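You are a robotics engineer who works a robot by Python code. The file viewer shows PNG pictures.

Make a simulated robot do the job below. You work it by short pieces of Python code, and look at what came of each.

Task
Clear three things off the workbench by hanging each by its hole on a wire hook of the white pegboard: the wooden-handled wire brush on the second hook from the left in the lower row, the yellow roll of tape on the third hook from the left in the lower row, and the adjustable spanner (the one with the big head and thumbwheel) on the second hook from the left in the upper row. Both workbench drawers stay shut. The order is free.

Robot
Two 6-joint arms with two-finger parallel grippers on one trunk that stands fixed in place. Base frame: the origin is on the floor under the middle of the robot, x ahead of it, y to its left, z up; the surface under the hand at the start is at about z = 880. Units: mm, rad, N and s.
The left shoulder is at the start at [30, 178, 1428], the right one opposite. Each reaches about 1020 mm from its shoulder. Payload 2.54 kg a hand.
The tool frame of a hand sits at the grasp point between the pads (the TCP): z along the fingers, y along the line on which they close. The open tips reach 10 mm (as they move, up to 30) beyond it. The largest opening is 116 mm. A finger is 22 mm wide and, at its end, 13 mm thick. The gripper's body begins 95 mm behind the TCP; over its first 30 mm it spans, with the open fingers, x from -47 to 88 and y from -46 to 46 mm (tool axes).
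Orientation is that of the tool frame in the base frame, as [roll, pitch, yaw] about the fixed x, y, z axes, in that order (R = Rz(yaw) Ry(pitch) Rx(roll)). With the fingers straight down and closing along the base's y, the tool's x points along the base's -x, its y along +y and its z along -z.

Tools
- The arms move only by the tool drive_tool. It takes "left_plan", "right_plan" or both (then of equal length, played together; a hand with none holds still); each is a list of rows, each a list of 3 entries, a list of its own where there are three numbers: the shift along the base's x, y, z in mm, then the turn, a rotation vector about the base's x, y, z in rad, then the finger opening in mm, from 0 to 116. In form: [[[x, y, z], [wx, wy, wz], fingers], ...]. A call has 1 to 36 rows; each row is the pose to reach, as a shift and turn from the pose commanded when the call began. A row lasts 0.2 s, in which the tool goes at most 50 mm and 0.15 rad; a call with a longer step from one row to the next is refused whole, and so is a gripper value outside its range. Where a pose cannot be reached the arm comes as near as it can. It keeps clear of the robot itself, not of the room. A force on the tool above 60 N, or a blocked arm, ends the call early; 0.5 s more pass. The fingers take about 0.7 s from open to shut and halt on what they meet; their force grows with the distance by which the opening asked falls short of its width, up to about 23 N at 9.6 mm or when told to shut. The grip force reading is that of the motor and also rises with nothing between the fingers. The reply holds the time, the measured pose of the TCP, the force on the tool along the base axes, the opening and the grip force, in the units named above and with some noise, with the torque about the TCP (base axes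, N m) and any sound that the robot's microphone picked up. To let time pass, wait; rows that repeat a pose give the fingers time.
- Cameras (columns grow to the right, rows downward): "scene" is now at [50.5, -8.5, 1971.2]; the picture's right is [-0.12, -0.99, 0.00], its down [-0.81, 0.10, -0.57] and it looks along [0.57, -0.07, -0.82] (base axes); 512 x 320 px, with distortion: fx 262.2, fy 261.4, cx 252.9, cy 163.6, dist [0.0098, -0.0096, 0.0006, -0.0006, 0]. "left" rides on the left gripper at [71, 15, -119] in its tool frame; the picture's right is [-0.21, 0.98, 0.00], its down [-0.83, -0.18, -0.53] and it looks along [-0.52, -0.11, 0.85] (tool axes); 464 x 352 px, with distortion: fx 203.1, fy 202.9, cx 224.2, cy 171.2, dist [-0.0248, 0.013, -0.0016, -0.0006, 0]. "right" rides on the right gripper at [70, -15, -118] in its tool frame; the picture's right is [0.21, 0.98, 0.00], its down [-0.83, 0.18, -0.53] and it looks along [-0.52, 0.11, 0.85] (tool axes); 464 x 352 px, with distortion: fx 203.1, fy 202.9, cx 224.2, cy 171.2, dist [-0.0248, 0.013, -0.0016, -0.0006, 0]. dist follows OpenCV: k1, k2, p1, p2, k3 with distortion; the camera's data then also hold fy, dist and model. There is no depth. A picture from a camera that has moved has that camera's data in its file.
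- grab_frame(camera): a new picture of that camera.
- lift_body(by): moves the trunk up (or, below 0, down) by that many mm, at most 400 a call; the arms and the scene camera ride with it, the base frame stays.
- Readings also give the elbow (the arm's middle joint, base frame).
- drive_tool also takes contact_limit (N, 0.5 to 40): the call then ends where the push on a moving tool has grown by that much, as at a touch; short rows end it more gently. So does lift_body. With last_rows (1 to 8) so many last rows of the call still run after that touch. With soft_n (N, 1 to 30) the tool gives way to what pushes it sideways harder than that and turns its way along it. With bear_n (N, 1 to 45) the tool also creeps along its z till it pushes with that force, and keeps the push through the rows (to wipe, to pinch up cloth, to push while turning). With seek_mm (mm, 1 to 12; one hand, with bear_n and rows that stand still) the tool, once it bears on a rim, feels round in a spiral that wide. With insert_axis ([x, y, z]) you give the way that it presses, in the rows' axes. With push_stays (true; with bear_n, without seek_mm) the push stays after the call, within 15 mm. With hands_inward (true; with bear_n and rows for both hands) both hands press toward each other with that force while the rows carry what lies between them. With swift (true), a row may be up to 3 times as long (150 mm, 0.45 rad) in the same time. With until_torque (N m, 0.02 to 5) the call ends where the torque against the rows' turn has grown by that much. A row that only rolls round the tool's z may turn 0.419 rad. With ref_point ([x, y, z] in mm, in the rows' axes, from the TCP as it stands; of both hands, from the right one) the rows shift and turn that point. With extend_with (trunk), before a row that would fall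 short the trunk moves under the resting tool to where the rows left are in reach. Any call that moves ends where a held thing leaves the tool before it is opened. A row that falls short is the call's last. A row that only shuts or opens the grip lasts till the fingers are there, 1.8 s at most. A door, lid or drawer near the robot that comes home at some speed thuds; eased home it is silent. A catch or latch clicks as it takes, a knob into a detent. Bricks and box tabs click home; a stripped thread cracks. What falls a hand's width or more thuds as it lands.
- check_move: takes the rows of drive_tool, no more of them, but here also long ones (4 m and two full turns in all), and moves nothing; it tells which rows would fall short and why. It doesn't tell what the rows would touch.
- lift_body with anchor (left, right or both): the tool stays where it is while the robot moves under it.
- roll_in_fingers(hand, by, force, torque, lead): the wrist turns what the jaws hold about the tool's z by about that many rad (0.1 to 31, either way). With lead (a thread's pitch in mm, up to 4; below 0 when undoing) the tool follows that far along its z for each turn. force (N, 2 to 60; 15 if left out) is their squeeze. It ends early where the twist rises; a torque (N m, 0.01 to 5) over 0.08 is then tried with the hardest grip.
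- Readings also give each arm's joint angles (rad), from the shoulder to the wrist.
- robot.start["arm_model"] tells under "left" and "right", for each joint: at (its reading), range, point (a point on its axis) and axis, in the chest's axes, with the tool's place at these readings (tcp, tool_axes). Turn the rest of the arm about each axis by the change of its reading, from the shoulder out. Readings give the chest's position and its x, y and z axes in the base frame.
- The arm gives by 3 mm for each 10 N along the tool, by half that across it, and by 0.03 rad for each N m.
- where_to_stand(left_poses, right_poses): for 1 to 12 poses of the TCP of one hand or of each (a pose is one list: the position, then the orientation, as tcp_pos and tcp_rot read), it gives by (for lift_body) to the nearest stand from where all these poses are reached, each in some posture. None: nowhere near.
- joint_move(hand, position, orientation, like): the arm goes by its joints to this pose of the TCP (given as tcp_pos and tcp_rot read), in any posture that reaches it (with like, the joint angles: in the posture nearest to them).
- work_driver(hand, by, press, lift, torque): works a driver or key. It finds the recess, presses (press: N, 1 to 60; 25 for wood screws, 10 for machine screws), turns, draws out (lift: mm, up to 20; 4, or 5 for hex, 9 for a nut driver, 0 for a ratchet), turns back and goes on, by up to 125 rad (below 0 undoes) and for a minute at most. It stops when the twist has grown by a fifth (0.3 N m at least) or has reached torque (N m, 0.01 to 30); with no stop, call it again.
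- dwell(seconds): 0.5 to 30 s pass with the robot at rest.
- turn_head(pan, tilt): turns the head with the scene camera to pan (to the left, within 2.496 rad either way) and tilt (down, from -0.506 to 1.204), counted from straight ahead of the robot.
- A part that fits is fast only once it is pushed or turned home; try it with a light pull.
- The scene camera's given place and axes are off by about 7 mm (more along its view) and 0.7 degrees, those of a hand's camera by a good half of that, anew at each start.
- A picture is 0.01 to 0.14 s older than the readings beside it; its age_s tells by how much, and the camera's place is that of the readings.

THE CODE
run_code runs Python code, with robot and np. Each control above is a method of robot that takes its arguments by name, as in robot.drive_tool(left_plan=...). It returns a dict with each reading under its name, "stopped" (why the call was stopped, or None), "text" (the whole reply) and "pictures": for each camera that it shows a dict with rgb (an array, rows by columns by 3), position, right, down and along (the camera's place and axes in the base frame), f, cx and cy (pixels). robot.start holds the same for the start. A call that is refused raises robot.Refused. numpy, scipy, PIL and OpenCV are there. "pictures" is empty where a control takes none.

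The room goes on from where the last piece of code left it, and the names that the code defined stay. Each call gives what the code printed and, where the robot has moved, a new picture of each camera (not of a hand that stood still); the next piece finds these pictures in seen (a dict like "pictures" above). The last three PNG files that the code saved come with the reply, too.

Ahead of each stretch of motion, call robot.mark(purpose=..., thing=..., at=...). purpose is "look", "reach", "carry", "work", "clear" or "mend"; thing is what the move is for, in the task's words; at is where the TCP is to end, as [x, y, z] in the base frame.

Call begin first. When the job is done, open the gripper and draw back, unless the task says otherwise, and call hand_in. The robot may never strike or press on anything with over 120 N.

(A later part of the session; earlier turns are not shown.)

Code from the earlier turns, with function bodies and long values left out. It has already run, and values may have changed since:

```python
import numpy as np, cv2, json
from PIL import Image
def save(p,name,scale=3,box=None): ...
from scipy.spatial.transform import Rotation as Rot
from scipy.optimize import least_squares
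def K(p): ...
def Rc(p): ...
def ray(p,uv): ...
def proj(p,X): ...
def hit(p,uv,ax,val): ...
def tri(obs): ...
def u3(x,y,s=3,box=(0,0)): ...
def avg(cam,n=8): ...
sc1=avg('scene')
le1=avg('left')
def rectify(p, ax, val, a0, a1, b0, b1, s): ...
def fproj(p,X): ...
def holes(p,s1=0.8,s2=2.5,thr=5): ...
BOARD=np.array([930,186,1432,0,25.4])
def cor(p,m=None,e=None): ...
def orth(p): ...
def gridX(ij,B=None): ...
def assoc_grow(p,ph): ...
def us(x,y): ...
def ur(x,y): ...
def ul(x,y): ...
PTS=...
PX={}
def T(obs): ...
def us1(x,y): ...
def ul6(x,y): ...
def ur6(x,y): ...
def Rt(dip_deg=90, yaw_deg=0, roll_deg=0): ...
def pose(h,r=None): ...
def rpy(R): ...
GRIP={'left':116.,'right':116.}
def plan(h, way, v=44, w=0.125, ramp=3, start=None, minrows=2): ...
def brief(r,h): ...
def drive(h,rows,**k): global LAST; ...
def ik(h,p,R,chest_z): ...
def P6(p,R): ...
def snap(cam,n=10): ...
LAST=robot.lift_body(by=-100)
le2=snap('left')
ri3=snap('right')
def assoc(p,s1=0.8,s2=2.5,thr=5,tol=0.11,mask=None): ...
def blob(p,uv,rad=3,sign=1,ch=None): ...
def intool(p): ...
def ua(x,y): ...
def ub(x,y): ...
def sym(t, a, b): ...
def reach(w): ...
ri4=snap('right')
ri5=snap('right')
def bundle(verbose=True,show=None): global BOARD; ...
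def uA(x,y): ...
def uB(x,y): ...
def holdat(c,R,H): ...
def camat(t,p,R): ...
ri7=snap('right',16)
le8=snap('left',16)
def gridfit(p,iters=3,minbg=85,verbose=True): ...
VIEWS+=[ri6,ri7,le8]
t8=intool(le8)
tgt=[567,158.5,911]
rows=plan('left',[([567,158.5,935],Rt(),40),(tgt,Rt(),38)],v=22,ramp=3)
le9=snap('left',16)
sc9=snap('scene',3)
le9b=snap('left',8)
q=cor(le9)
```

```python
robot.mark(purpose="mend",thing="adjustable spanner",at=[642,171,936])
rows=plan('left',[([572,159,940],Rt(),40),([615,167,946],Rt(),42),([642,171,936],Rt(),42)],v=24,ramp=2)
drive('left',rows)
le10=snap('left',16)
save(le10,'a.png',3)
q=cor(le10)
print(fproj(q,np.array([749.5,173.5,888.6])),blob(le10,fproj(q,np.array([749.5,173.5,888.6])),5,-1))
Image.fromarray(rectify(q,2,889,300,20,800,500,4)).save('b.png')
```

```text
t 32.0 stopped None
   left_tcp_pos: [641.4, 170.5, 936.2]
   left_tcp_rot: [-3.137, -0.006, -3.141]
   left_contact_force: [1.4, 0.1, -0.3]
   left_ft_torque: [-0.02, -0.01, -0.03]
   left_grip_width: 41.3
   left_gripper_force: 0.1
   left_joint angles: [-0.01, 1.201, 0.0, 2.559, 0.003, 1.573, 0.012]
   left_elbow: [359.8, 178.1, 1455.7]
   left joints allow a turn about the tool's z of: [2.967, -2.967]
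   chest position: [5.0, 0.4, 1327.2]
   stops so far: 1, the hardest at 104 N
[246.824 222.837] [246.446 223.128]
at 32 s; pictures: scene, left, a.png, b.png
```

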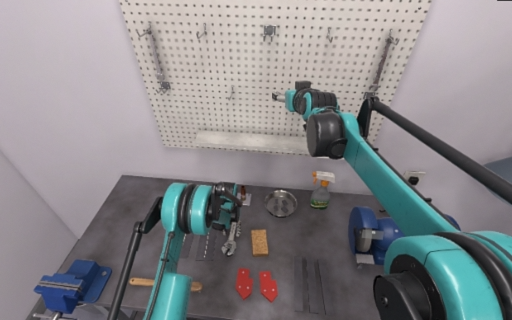

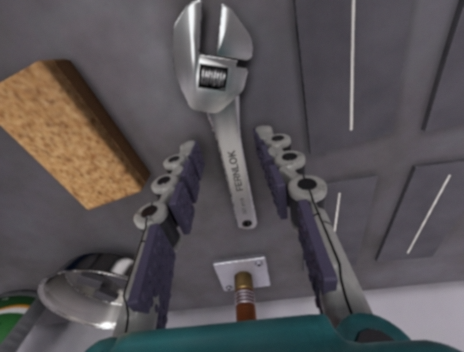

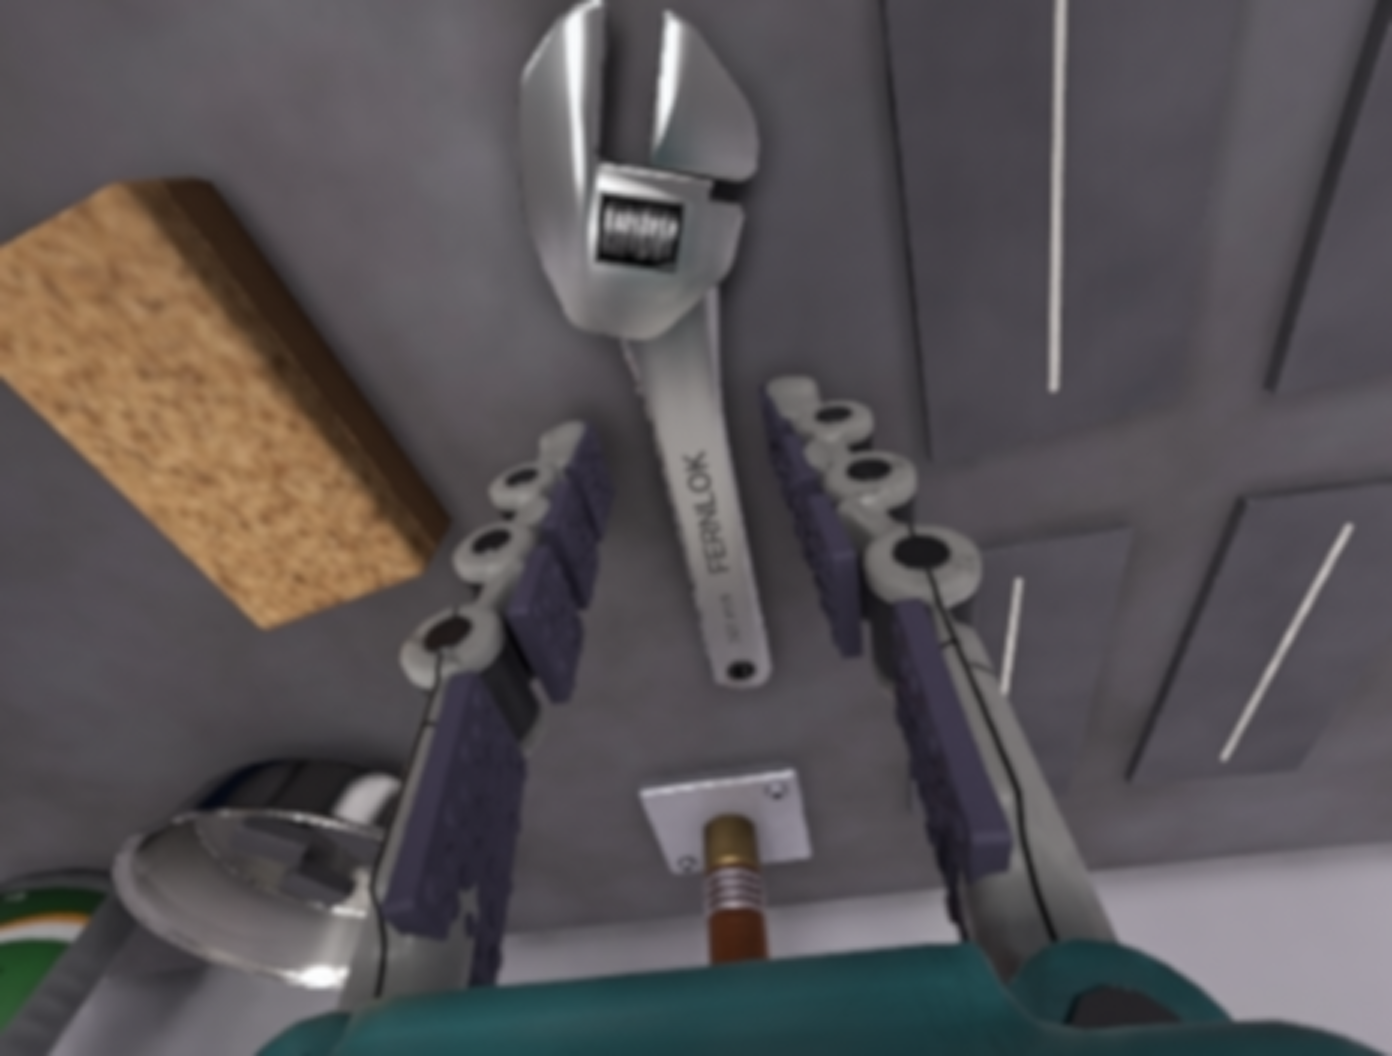

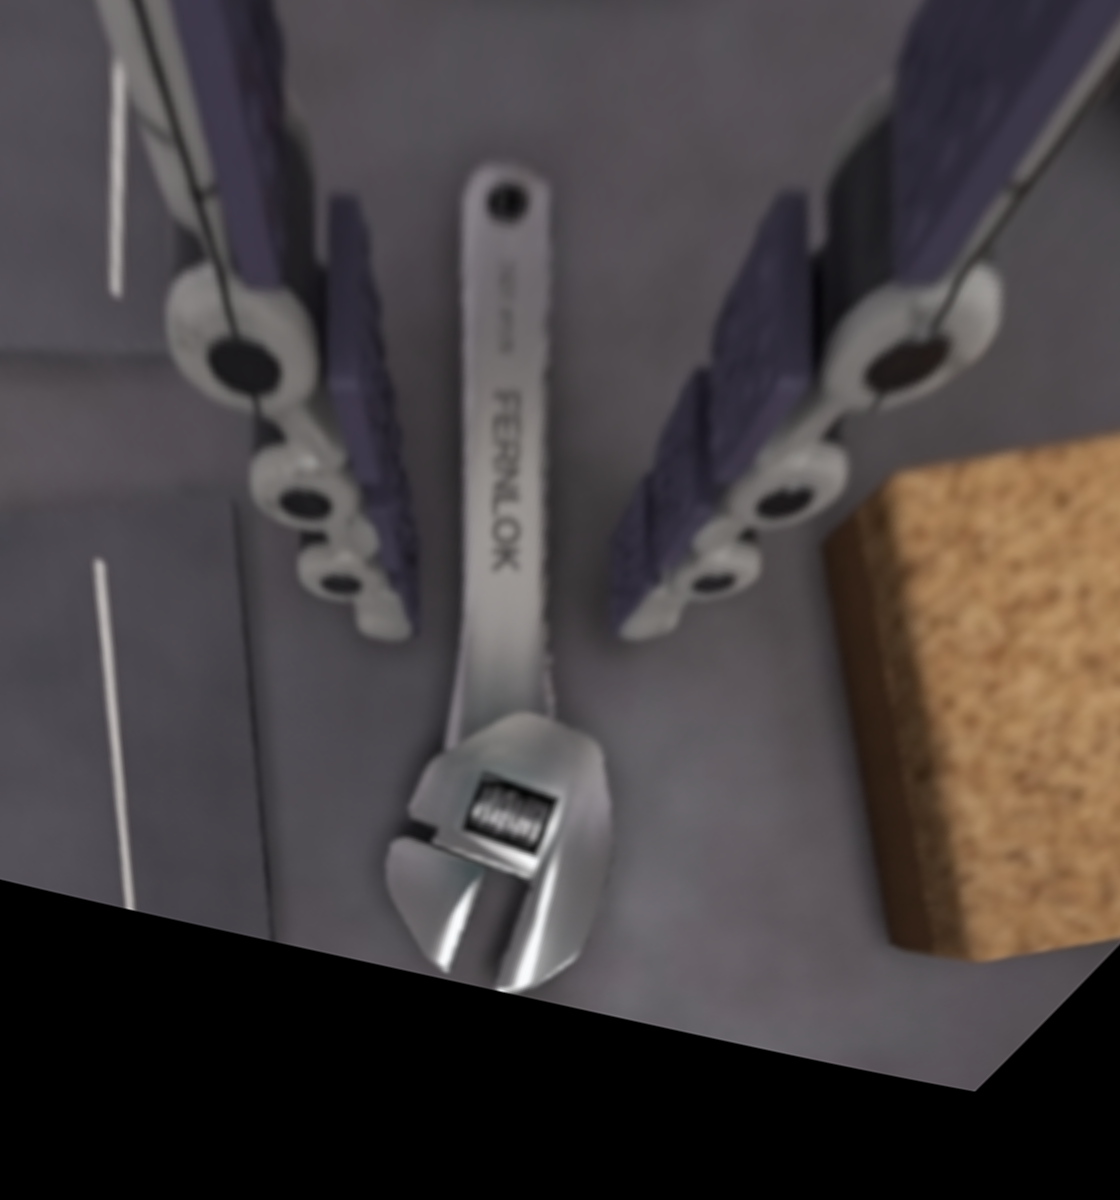

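```python
tgt=[641.5,171.5,911]
robot.mark(purpose="reach",thing="adjustable spanner",at=tgt)
rows=plan('left',[(tgt,Rt(),38)],v=5,ramp=2)
drive('left',rows,contact_limit=4)
le11=snap('left',16)
q=cor(le11);u=fproj(q,np.array([749.5,173.5,888.6]));b=blob(le11,u,5,-1)
print(u,b)
if LAST['stopped'] is None and np.linalg.norm(u-b)<2:
    drive('left',[[[0,0,0],[0,0,0],0]])
le12=snap('left',16)
save(le11,'a.png',2);save(le12,'b.png',3)
```

```text
t 33.8 stopped None
   left_tcp_pos: [642.8, 171.9, 911.1]
   left_tcp_rot: [3.137, 0.001, -3.141]
   left_contact_force: [0.6, 0.4, 0.8]
   left_ft_torque: [-0.03, 0.02, 0.02]
   left_grip_width: 38.4
   left_gripper_force: 0.1
   left_joint angles: [-0.012, 1.262, 0.0, 2.588, -0.003, 1.566, 0.012]
   left_elbow: [365.8, 172.0, 1438.0]
   left joints allow a turn about the tool's z of: [2.967, -2.967]
   chest position: [5.1, 0.5, 1327.2]
   stops so far: 1, the hardest at 104 N
[248.27  240.569] [247.487 240.89 ]
t 34.6 stopped None
   left_tcp_pos: [643.6, 171.2, 910.8]
   left_tcp_rot: [3.137, 0.009, -3.139]
   left_contact_force: [0.1, -0.9, 2.6]
   left_mean force: [0.33, -0.32, 2.01]
   left_ft_torque: [-0.04, 0.04, 0.03]
   left_grip_width: 23.4
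   left_gripper_force: 23.2
   left_joint angles: [-0.012, 1.26, 0.0, 2.594, -0.003, 1.559, 0.014]
   left_elbow: [365.2, 176.8, 1434.4]
   left joints allow a turn about the tool's z of: [2.967, -2.967]
   chest position: [4.8, 0.3, 1327.2]
   stops so far: 1, the hardest at 104 N
at 35 s; pictures: scene, left, a.png, b.png
```

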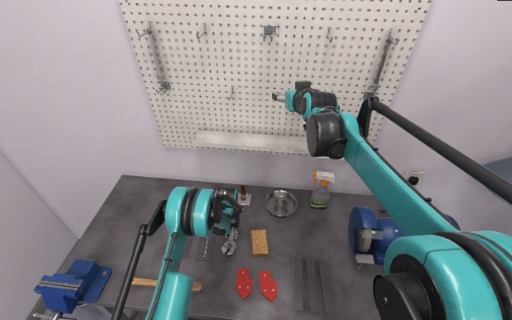

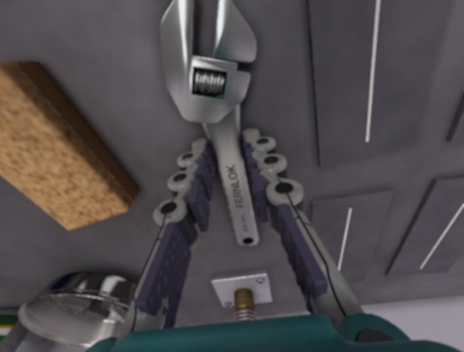

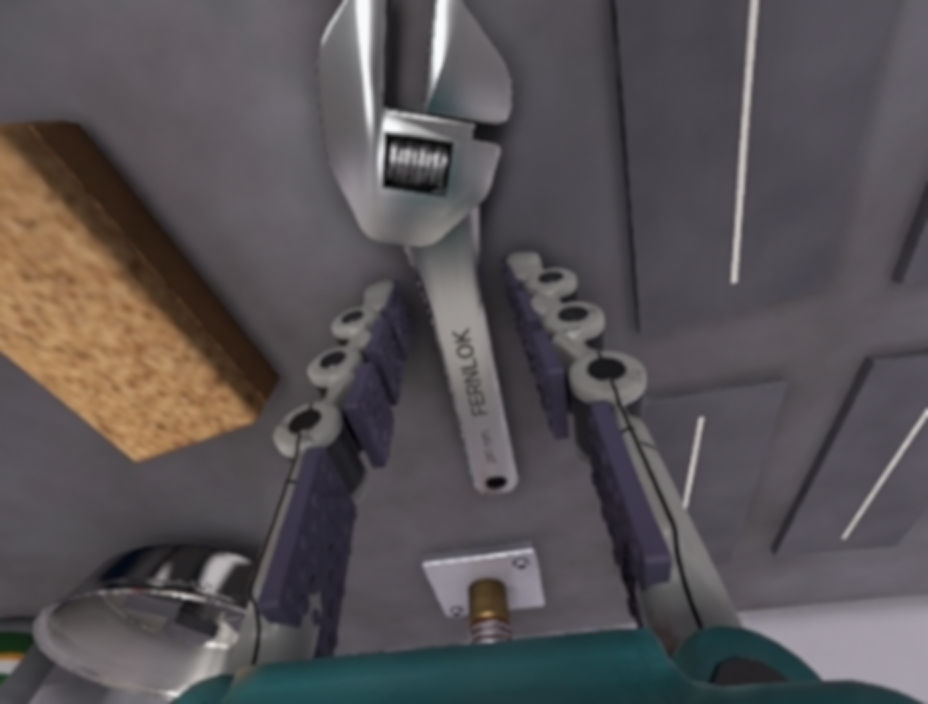

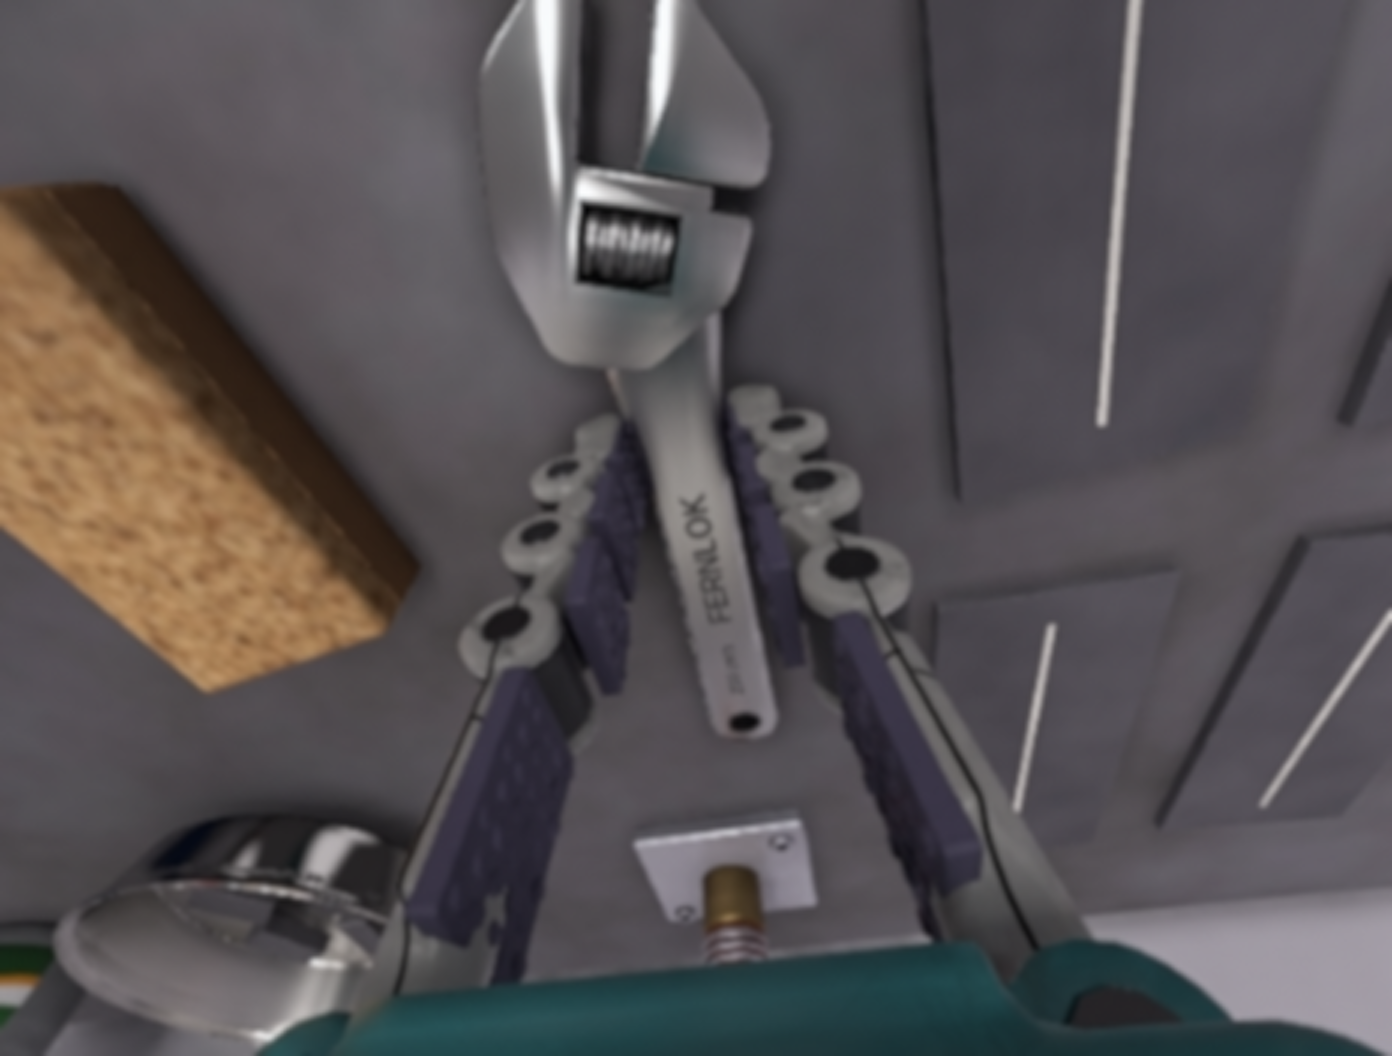

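```python
VIEWS+=[le9,le10,le11,le12]
PTS.pop('O');PX.pop('O')
PTS['r1'].append((le9,blob(le9,u3(321,156),10,1,1)))
PTS['spanhole2']=[(le9,blob(le9,u3(802,810),5,-1)),(le10,blob(le10,u3(740,670),5.5,-1)),(le11,blob(le11,u3(743,723),6,-1))]
PTS['weld1']+=[(le9,u3(1087,609)),(le10,u3(1053,391)),(le11,u3(734,283,2)),(le12,u3(1102,426))]
PTS['weld2']+=[(le9,u3(1049,739)),(le10,u3(1019,578)),(le11,u3(701,417,2)),(le12,u3(1052,624))]
PTS['wp1']=[(le8,u3(696,806)),(le9,u3(702,895)),(le10,u3(640,793)),(le11,u3(423,562,2)),(le12,u3(635,842))]
PTS['wp2']=[(le8,u3(816,789)),(le9,u3(841,880)),(le10,u3(793,770)),(le11,u3(533,547,2)),(le12,u3(800,820))]
PTS['weld3']=[(le8,u3(1217,614)),(le9,u3(1340,700)),(le10,u3(1349,523))]
PTS['weld4']=[(le8,u3(1147,778)),(le9,u3(1229,873)),(le10,u3(1224,760)),(le11,u3(845,538,2)),(le12,u3(1263,806))]
bundle(show=['r1','spanhole','spanhole2','weld1','weld2','wp1','wp2','weld3','weld4'])
for p in (le2,le8,le9,le10,le11,le12):
    q=cor(p);print(p['R'].T@(q['position']-p['tcp']),Rot.from_matrix((Rc(q)@p['R']).T@(Rc(le8)@le8['R'])).as_rotvec()*1e3)
q=cor(le11);print('hole in cam',Rc(q)@(PX['spanhole2']-q['position']),'in tool',le11['R'].T@(PX['spanhole2']-le11['tcp']))
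print(blob(le12,u3(743,723),6,-1))
save(le12,'a.png',14,(222,205,277,260))
```

```text
board [ 926.819  185.705 1439.032    0.      25.4  ] 0.1660599395964819 [0.804 1.796 0.697 0.001 0.01 ]
scene [-1.131  2.287 -8.291  0.08   4.003  7.219] [1.867 1.068 0.956 1.319 1.517 1.421]
left [ 0.054  2.036  4.793 -1.453  0.006  1.236] [1.681 0.963 0.924 1.535 1.571 1.576]
right [  0.117  -2.24  -10.583 -12.181   4.193   8.892] [1.695 0.727 0.787 1.017 1.278 0.939]
scene e [-0.097  0.086 -1.023 -0.215  0.11   0.056] (345, 0.103)
scene e [ 0.048  0.015  0.55   0.047 -0.034  0.01 ] (440, 0.096)
left e [ 0.181  0.331  0.581  0.2   -0.884  0.85 ] (312, 0.124)
right e [ 0.494 -0.024  0.172  0.265  0.205 -0.981] (277, 0.096)
left e [-0.345  0.599 -0.623 -0.879  0.542  0.598] (239, 0.123)
right e [-0.437  0.159  0.287 -2.383 -1.746 -0.511] (174, 0.1)
scene e [ 0.012 -0.028  0.274  0.171  0.117  0.266] (496, 0.107)
right e [ 0.002  0.293 -0.373 -0.609  0.369  0.829] 
right e [-0.178 -0.659 -0.083  0.241 -0.572  0.175] 
right e [-0.222  0.461 -0.017  0.981  0.474 -0.086] (338, 0.237)
right e [-0.427 -0.645 -0.535  1.222  0.559 -0.04 ] (199, 0.343)
right e [ 0.851  0.168  0.292 -0.953  1.043  1.486] (341, 0.222)
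left e [ 0.095  0.453  0.555  0.235 -0.211  0.436] 
left e [-0.151  0.386  0.161 -0.762 -0.428 -0.787] 
left e [-0.162 -0.382 -0.426  1.235  1.125 -0.553] 
left e [ 0.425 -0.628 -0.558 -1.117 -0.597  0.513] 
left e [-0.034 -0.6    0.445  0.932  0.475 -0.934] 
r1 [489.514 101.177 896.057] [0.919 1.719 0.969] [[-0.1, -0.0], [0.1, 0.1], [0.0, -0.1], [0.1, -0.1], [-0.0, 0.2], [0.0, -0.2], [-0.0, -0.2], [0.0, 0.1], [-0.0, 0.0]]
spanhole [674.538 160.849 888.656] [1.09  1.767 1.017] [[0.0, -0.1], [-0.1, 0.3], [-0.0, -0.3], [0.3, -0.2], [-0.2, -0.0], [0.0, 0.2]]
weld1 [660.652 277.421 886.009] [1.173 1.889 1.131] [[-0.4, 0.2], [0.1, 0.1], [0.1, -0.0], [-0.2, 0.1], [0.1, 0.0], [0.0, -0.2], [0.0, -0.1]]
weld2 [729.317 273.713 885.049] [1.379 1.914 1.146] [[-0.0, 0.3], [0.1, -0.1], [0.2, -0.1], [-0.2, 0.2], [0.1, -0.4], [-0.1, 0.2]]
spanhole2 [745.998 173.484 891.344] [2.408 1.789 1.885] [[0.2, -0.1], [-0.2, 0.1], [0.0, 0.0]]
wp1 [822.807 116.177 883.361] [3.677 1.973 2.256] [[-0.1, 0.0], [-0.2, 0.1], [0.1, -0.2], [0.1, 0.1], [0.1, -0.0]]
wp2 [817.224 186.047 886.064] [3.709 1.823 2.269] [[-0.1, -0.2], [0.0, -0.0], [-0.0, 0.0], [0.1, 0.2], [-0.0, -0.1]]
weld3 [727.725 375.795 886.223] [1.994 2.575 1.685] [[0.1, 0.0], [-0.1, 0.1], [0.0, -0.1]]
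weld4 [848.671 367.489 887.409] [3.612 2.92  2.008] [[-0.1, -0.0], [0.1, -0.1], [0.2, -0.2], [-0.3, 0.4], [0.1, -0.1]]
[  64.823   14.779 -115.751] [-3.968 -0.256  2.881]
[  65.447   14.5   -113.856] [-0.445 -1.345  1.521]
[  65.134   13.909 -113.966] [-2.299 -0.367  2.715]
[  64.36    15.102 -113.168] [-3.239 -2.565  2.203]
[  65.201   14.606 -113.273] [-0.289 -2.236  1.78 ]
[  66.386   14.88  -113.308] [-2.142 -1.227  2.746]
hole in cam [ 23.311  69.784 202.084] in tool [-103.179    1.432   19.866]
[247.568 240.379]
at 35 s; pictures: a.png
```

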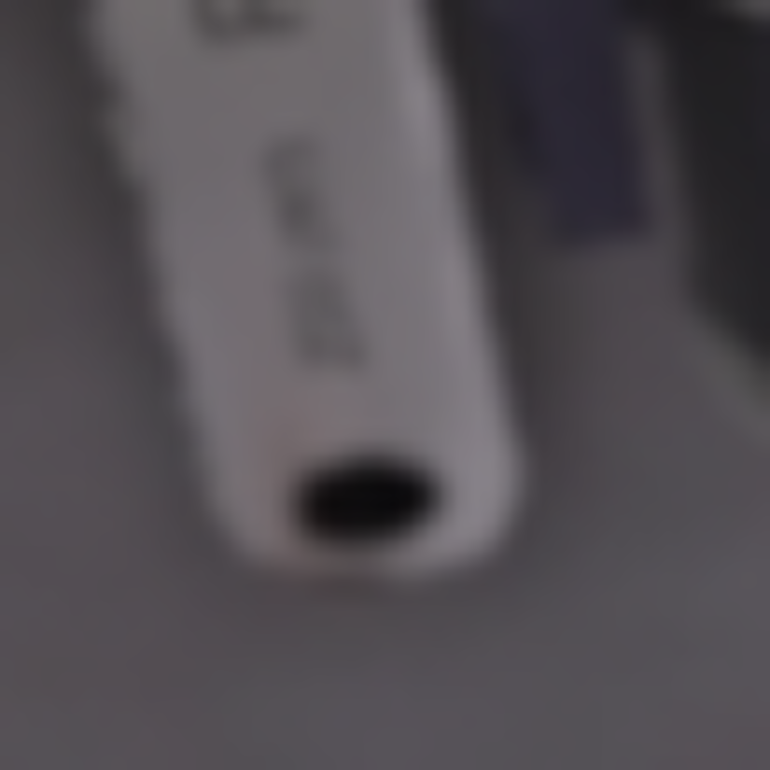

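```python
tipU=np.array([833.5,262,1644.8])
R=Rt(52);pre=tipU-R@np.array([-118,22,50.])
print(pre,ik('left',pre,R,1327.2))
robot.mark(purpose="carry",thing="adjustable spanner",at=[845,261,1523])
p0,R0=pose('left')
rows=plan('left',[(p0+[-2,1,70],Rt(),0),([645,195,1230],Rt(72),0),([672,225,1480],Rt(58),0),(pre,R,0)],v=42,ramp=4)
print(len(rows),robot.check_move(left_plan=rows)['text'])
drive('left',rows)
le13=snap('left',16);ri13=snap('right',16);sc13=snap('scene',3)
save(le13,'a.png',3);save(ri13,'b.png',8,(320,200,464,330))
```

```text
[ 709.732  240.    1611.552] [  0.117   0.42    1.082  -0.091   0.913 643.165]
20 every row is in reach
t 39.6 stopped None
   left_tcp_pos: [708.8, 242.3, 1609.3]
   left_tcp_rot: [3.137, 0.654, 3.139]
   left_contact_force: [0.1, 0.2, -2.8]
   left_ft_torque: [-0.05, 0.02, 0.01]
   left_grip_width: 23.4
   left_gripper_force: 22.9
   left_joint angles: [0.117, 0.407, 0.0, 1.08, 0.084, 0.916, -0.145]
   left_elbow: [166.5, 192.8, 1653.9]
   left joints allow a turn about the tool's z of: [2.793, -3.142]
   chest position: [4.9, 0.9, 1327.2]
   stops so far: 1, the hardest at 104 N
at 40 s; pictures: scene, left, a.png, b.png
```

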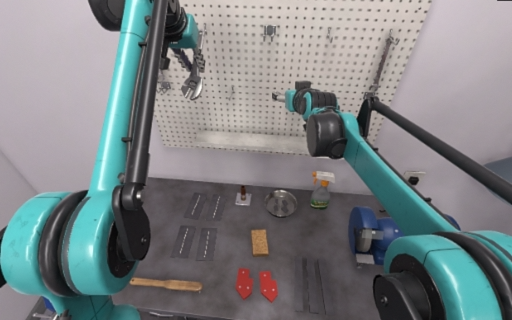

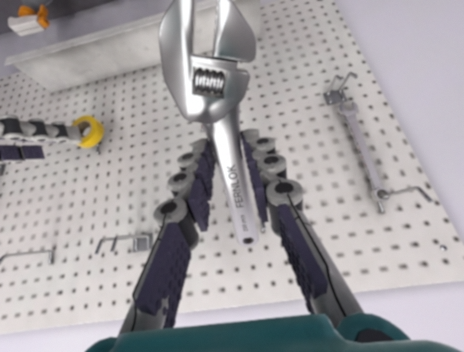

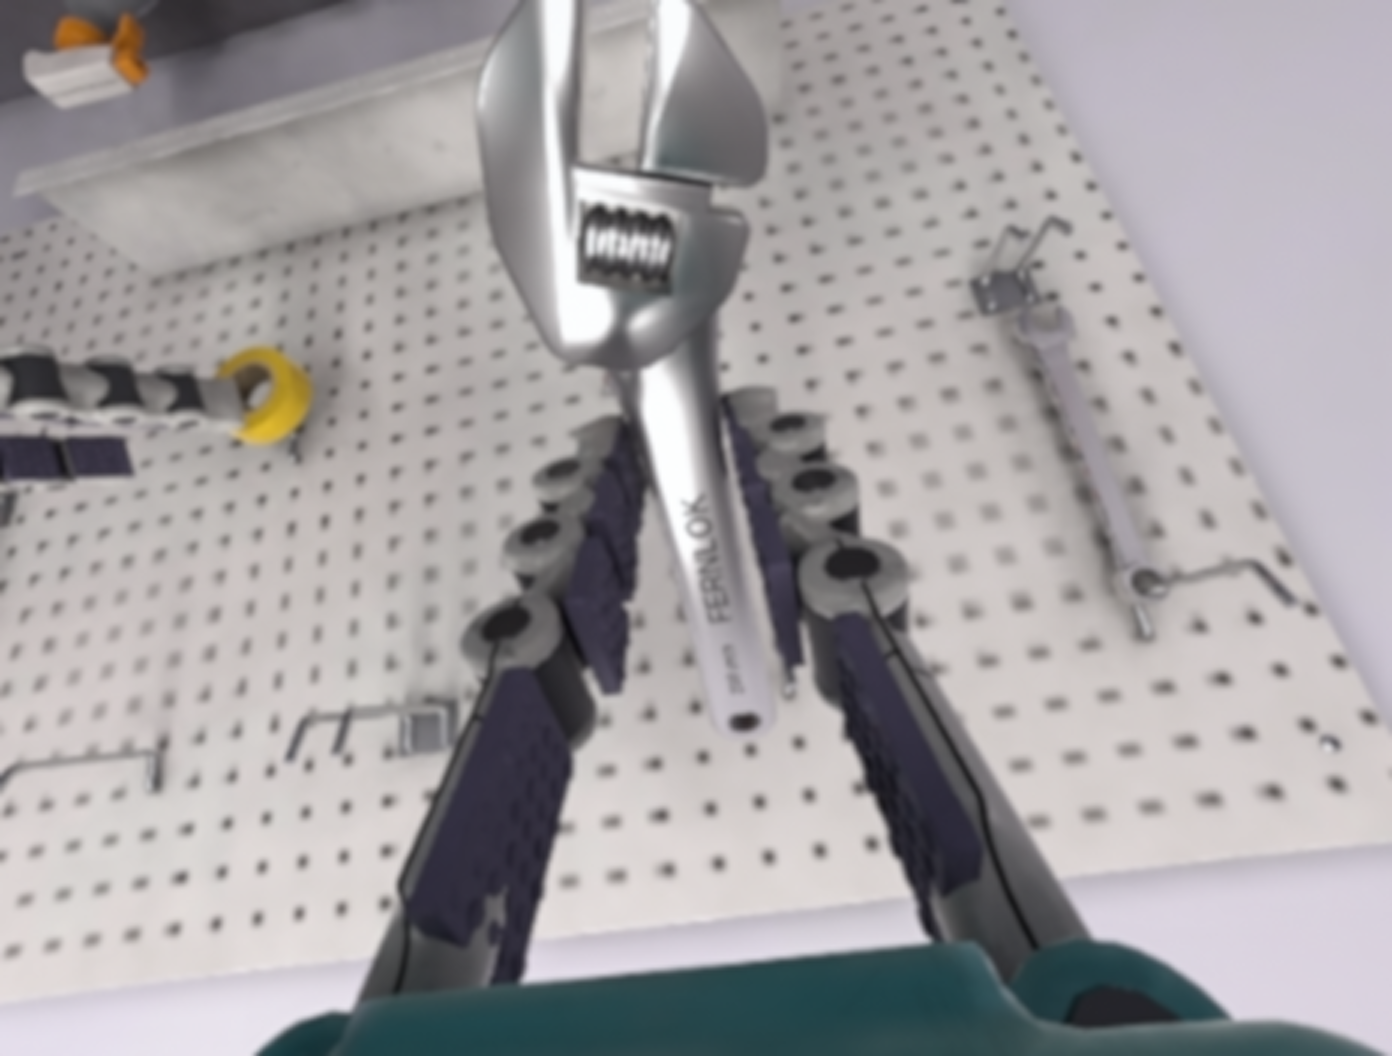

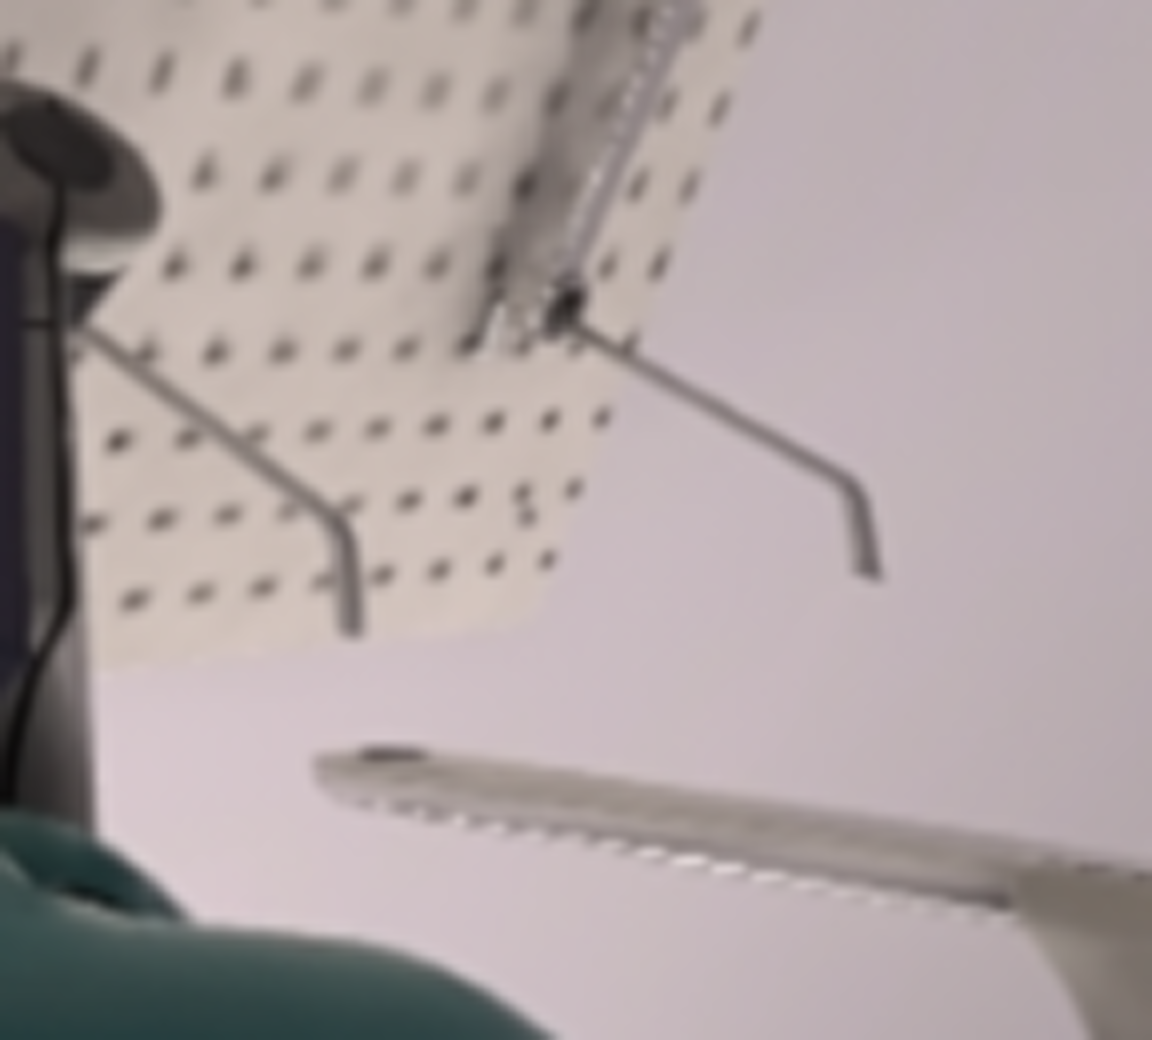

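```python
ri13['e']=ri7['e'].copy()
for p in (le13,ri13,sc13): gridfit(p)
print(cor(ri13)['position'],cor(ri7)['position'])
VIEWS+=[le13,ri13]
def uR(x,y): return u3(x,y,8,(320,200))
PTS['tipU']=[(ri5,uB(863,876)),(ri13,uR(351,636))]
PTS['bendU']=[(ri5,uB(795,632)),(ri13,uR(344,527)),(sc1,us1(455,307)),(le1,ul6(806,632))]
bundle(show=['tipU','bendU','spanhole','spanhole2'])
ql=cor(le13);qr=cor(ri13);yU=BOARD[1]+3*25.4
print('tip on plane',hit(qr,uR(351,636),1,yU),hit(cor(ri5),uB(863,876),1,yU))
print('bend on plane',hit(qr,uR(344,527),1,yU),hit(cor(ri5),uB(795,632),1,yU))
tipU=hit(qr,uR(351,636),1,yU);bendU=hit(qr,uR(344,527),1,yU)
def overlay(p,name,box,s,lines,q=None):
    q=q or cor(p)
    im=cv2.resize(p['rgb'][box[1]:box[3],box[0]:box[2]],None,fx=s,fy=s,interpolation=cv2.INTER_CUBIC).copy();raw=im.copy()
    for L,c in lines:
        uv=(fproj(q,np.array(L,float))-box[:2]+.5)*s-.5
        cv2.polylines(im,[np.round(uv*16).astype(np.int32)],False,c,1,cv2.LINE_AA,4)
    Image.fromarray(np.hstack([raw,im])).save(name)
rootU=np.array([922.8,yU,1622.5])
overlay(le13,'a.png',(232,205,287,260),14,[([tipU,bendU,rootU,rootU+[0,0,20]],(255,0,0))])
hb=blob(le13,u3(743,723),5.5,-1);print('hole px',hb)
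R13=le13['R']
def f(x): return np.r_[fproj(ql,x[:3])-hb,fproj(qr,x[:3]+x[3]*R13[:,2])-uR(393,753)]
s=least_squares(f,[810,242,1660,7]);print(s.x,s.fun,'in tool',R13.T@(s.x[:3]-le13['tcp']),'in cam',Rc(ql)@(s.x[:3]-ql['position']))
for t in (6,7,8):
    s=least_squares(lambda x:f(np.r_[x,t]),[810,242,1660]);print(t,s.x,s.fun,'in cam',Rc(ql)@(s.x[:3]-ql['position']))
q=cor(le12);print('from bench',Rc(q)@(hit(q,hb,2,888.7)-q['position']))
print('cam in tool',R13.T@(ql['position']-le13['tcp']))
```

```text
grid left 343 med 0.229 e [-0.095  2.3    1.095  1.089 -1.367  1.327]
grid right 341 med 0.261 e [ 0.891 -0.807  0.776 -0.479  0.648  1.534]
grid scene 356 med 0.132 e [-0.002 -1.098  0.079 -1.005  0.085  0.409]
[ 654.102  -71.061 1467.641] [ 653.843  -71.033 1467.927]
board [ 926.935  185.294 1438.604   -0.      25.4  ] -0.12018284111265892 [0.739 1.72  0.658 0.001 0.01 ]
scene [-1.031  2.599 -7.97   0.123  4.259  7.415] [1.819 1.049 0.903 1.317 1.476 1.383]
left [-0.235  2.375  5.4   -0.791 -0.546  1.869] [1.615 0.9   0.834 1.233 1.369 1.299]
right [  0.041  -2.772 -10.365 -12.339   3.935   9.286] [1.645 0.672 0.748 0.915 1.202 0.841]
scene e [-0.09   0.041 -0.937 -0.18   0.053  0.118] (345, 0.103)
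scene e [ 0.009  0.075  0.461  0.025  0.054 -0.054] (440, 0.096)
left e [ 0.13   0.114  0.406 -0.191 -0.363  0.384] (312, 0.125)
right e [ 0.478  0.113  0.298  0.256  0.16  -1.086] (277, 0.096)
left e [-0.246  0.355 -0.779 -1.308  0.866  0.2  ] (239, 0.123)
right e [-0.436  0.275  0.421 -2.425 -1.814 -0.61 ] (174, 0.1)
scene e [ 0.047 -0.034  0.298  0.161  0.098  0.275] (496, 0.107)
right e [-0.118  0.433 -0.255 -0.816  0.087  1.015] 
right e [-0.285 -0.502 -0.016  0.194 -0.84   0.383] 
right e [-0.39   0.493 -0.242  1.127  0.457 -0.481] (338, 0.237)
right e [-0.604 -0.591 -0.891  1.425  0.548 -0.526] (199, 0.343)
right e [ 0.69   0.229 -0.068 -0.748  1.026  1.046] (341, 0.222)
left e [ 0.156  0.305  0.44   0.339 -0.193  0.523] 
left e [-0.088  0.216  0.023 -0.633 -0.404 -0.682] 
left e [-0.167 -0.544 -0.491  1.385  1.152 -0.607] 
left e [ 0.419 -0.811 -0.633 -0.992 -0.568  0.501] 
left e [-0.039 -0.787  0.371  1.055  0.504 -0.944] 
left e [-0.177  1.616  0.799  0.268 -1.028  0.816] (343, 0.19)
right e [ 0.726 -0.747  0.451 -0.224  0.662  1.133] (341, 0.222)
spanhole [674.657 160.415 888.285] [1.039 1.714 0.958] [[0.1, -0.1], [-0.1, 0.3], [-0.1, -0.2], [0.3, -0.2], [-0.2, -0.0], [0.0, 0.1]]
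spanhole2 [746.228 172.979 890.84 ] [2.373 1.732 1.841] [[0.2, -0.1], [-0.2, 0.1], [0.0, 0.0]]
tipU [ 833.881  261.907 1644.949] [3.063 5.085 2.726] [[-0.1, 0.2], [0.1, -0.3]]
bendU [ 842.994  262.756 1626.927] [0.851 1.784 0.717] [[0.4, 0.2], [-0.5, -0.6], [-0.6, 0.1], [-0.4, 0.2]]
tip on plane [ 833.672  261.494 1645.239] [ 833.554  261.494 1644.404]
bend on plane [ 841.295  261.494 1626.627] [ 842.514  261.494 1626.406]
hole px [247.811 240.249]
[ 806.001  242.93  1655.97     8.525] [ 0. -0. -0. -0.] in tool [-105.535    0.781   22.097] in cam [ 23.886  69.918 204.455]
6 [ 807.943  243.127 1655.456] [ 0.218 -0.529 -0.517  0.65 ] in cam [ 24.337  70.045 206.419]
7 [ 807.173  243.048 1655.661] [ 0.131 -0.32  -0.312  0.394] in cam [ 24.157  69.995 205.639]
8 [ 806.404  242.97  1655.864] [ 0.045 -0.11  -0.108  0.136] in cam [ 23.979  69.945 204.862]
from bench [ 23.99   70.221 205.342]
cam in tool [  64.166   13.39  -113.194]
at 40 s; pictures: a.png
```

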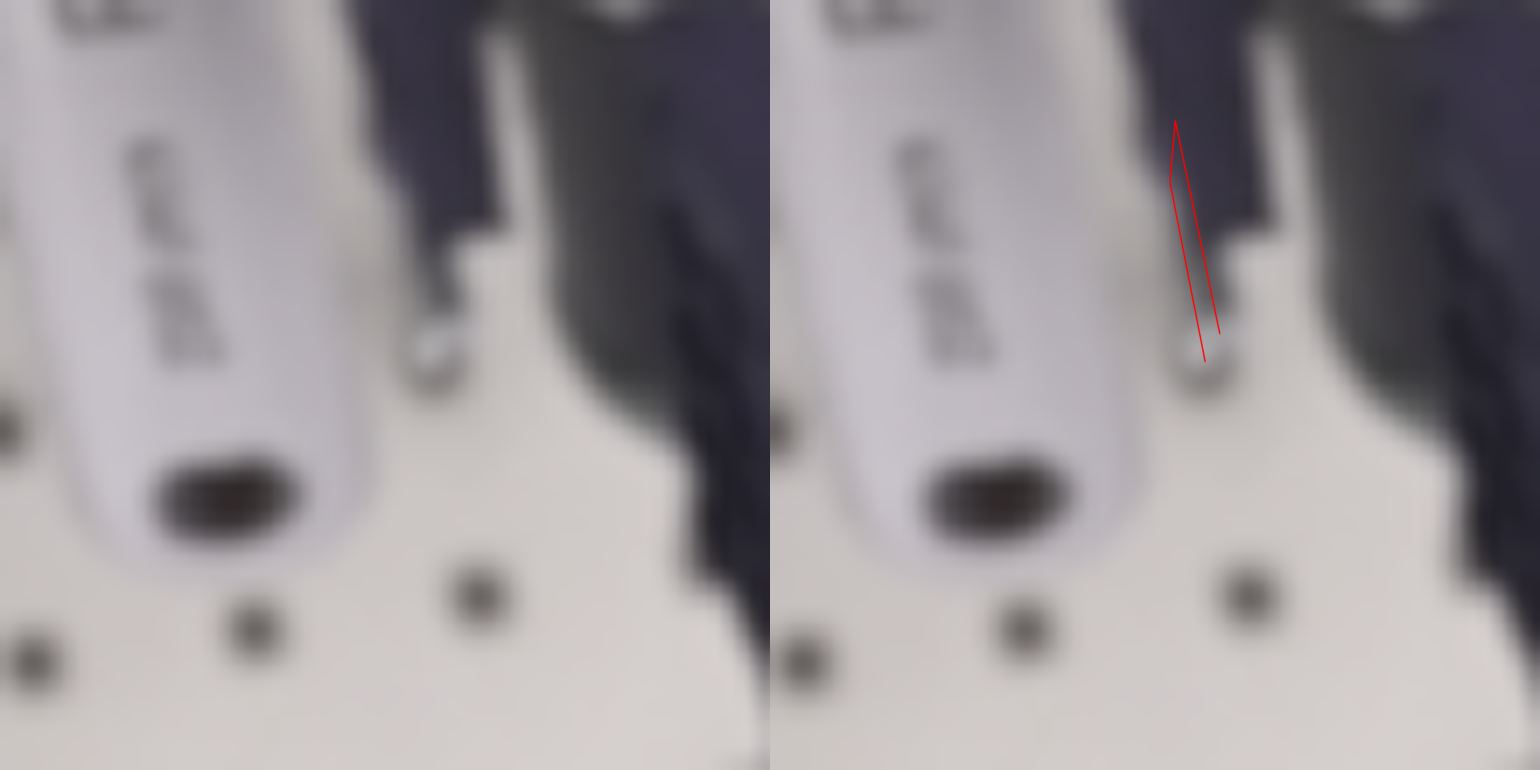

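```python
tipU=np.array([833.6,yU,1644.9]);bendU=np.array([842.2,yU,1626.5]);rootU=np.array([922.8,yU,1622.2])
HCAM=np.array([24.0,69.95,204.9]);TH=8.0
def holenow(p,HC,th):
    q=cor(p);top=q['position']+HC@Rc(q);c=top+p['R'][:,2]*th/2
    return c,p['R'].T@(c-p['tcp'])
c,H=holenow(le13,HCAM,TH);print(c,H)
dU=(bendU-tipU)/np.linalg.norm(bendU-tipU)
R=Rt(54)
cA=tipU-dU*(3+TH/2)
robot.mark(purpose="carry",thing="adjustable spanner",at=[825,261,1521])
rows=plan('left',[(holdat(cA-dU*8+[0,-4,0],R,H),R,0),(holdat(cA,R,H),R,0)],v=9,w=0.05,ramp=2)
print(len(rows),robot.check_move(left_plan=rows)['text'])
drive('left',rows,contact_limit=3)
def look2(prevL,prevR):
    l=snap('left',16);r=snap('right',16)
    l['e']=prevL['e'].copy();r['e']=prevR['e'].copy()
    gridfit(l);gridfit(r);return l,r
le14,ri14=look2(le13,ri13)
c,H=holenow(le14,HCAM,TH);print('hole',c,'aim',cA,'err tool',le14['R'].T@(c-cA),'H',H,blob(le14,hb,5.5,-1))
def circ(c,R,r): 
    a=np.linspace(0,2*np.pi,25);return c+r*(np.cos(a)[:,None]*R[:,0]+np.sin(a)[:,None]*R[:,1])
Rr=le14['R']
LL=[([tipU,bendU,rootU],(255,0,0)),(circ(c+Rr[:,2]*4,Rr,5.3),(0,160,0)),(circ(c-Rr[:,2]*4,Rr,5.3),(0,0,255))]
overlay(ri14,'a.png',(340,250,395,305),14,LL);overlay(le14,'b.png',(222,205,277,260),14,LL)
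```

```text
[ 808.878  242.997 1652.683] [-105.819    0.835   26.455]
6 every row is in reach
t 41.5 stopped None
   left_tcp_pos: [729.7, 258.8, 1611.8]
   left_tcp_rot: [3.139, 0.639, 3.14]
   left_contact_force: [0.7, 0.3, -2.5]
   left_ft_torque: [-0.01, 0.03, -0.02]
   left_grip_width: 23.4
   left_gripper_force: 22.4
   left_joint angles: [0.145, 0.532, 0.0, 0.991, 0.103, 0.935, -0.178]
   left_elbow: [207.6, 200.6, 1633.6]
   left joints allow a turn about the tool's z of: [2.793, -3.142]
   chest position: [4.5, 0.2, 1328.2]
   stops so far: 1, the hardest at 104 N
grid left 324 med 0.224 e [ 0.567  1.094  0.428 -0.268  1.704  2.781]
grid right 337 med 0.256 e [ 0.813 -0.87   0.496 -0.186  0.684  1.097]
hole [ 829.258  260.334 1653.709] aim [ 830.636  261.494 1651.242] err tool [-0.367 -1.154 -2.804] H [-104.907    1.626   25.738] [247.82  240.212]
at 42 s; pictures: scene, left, a.png, b.png
```

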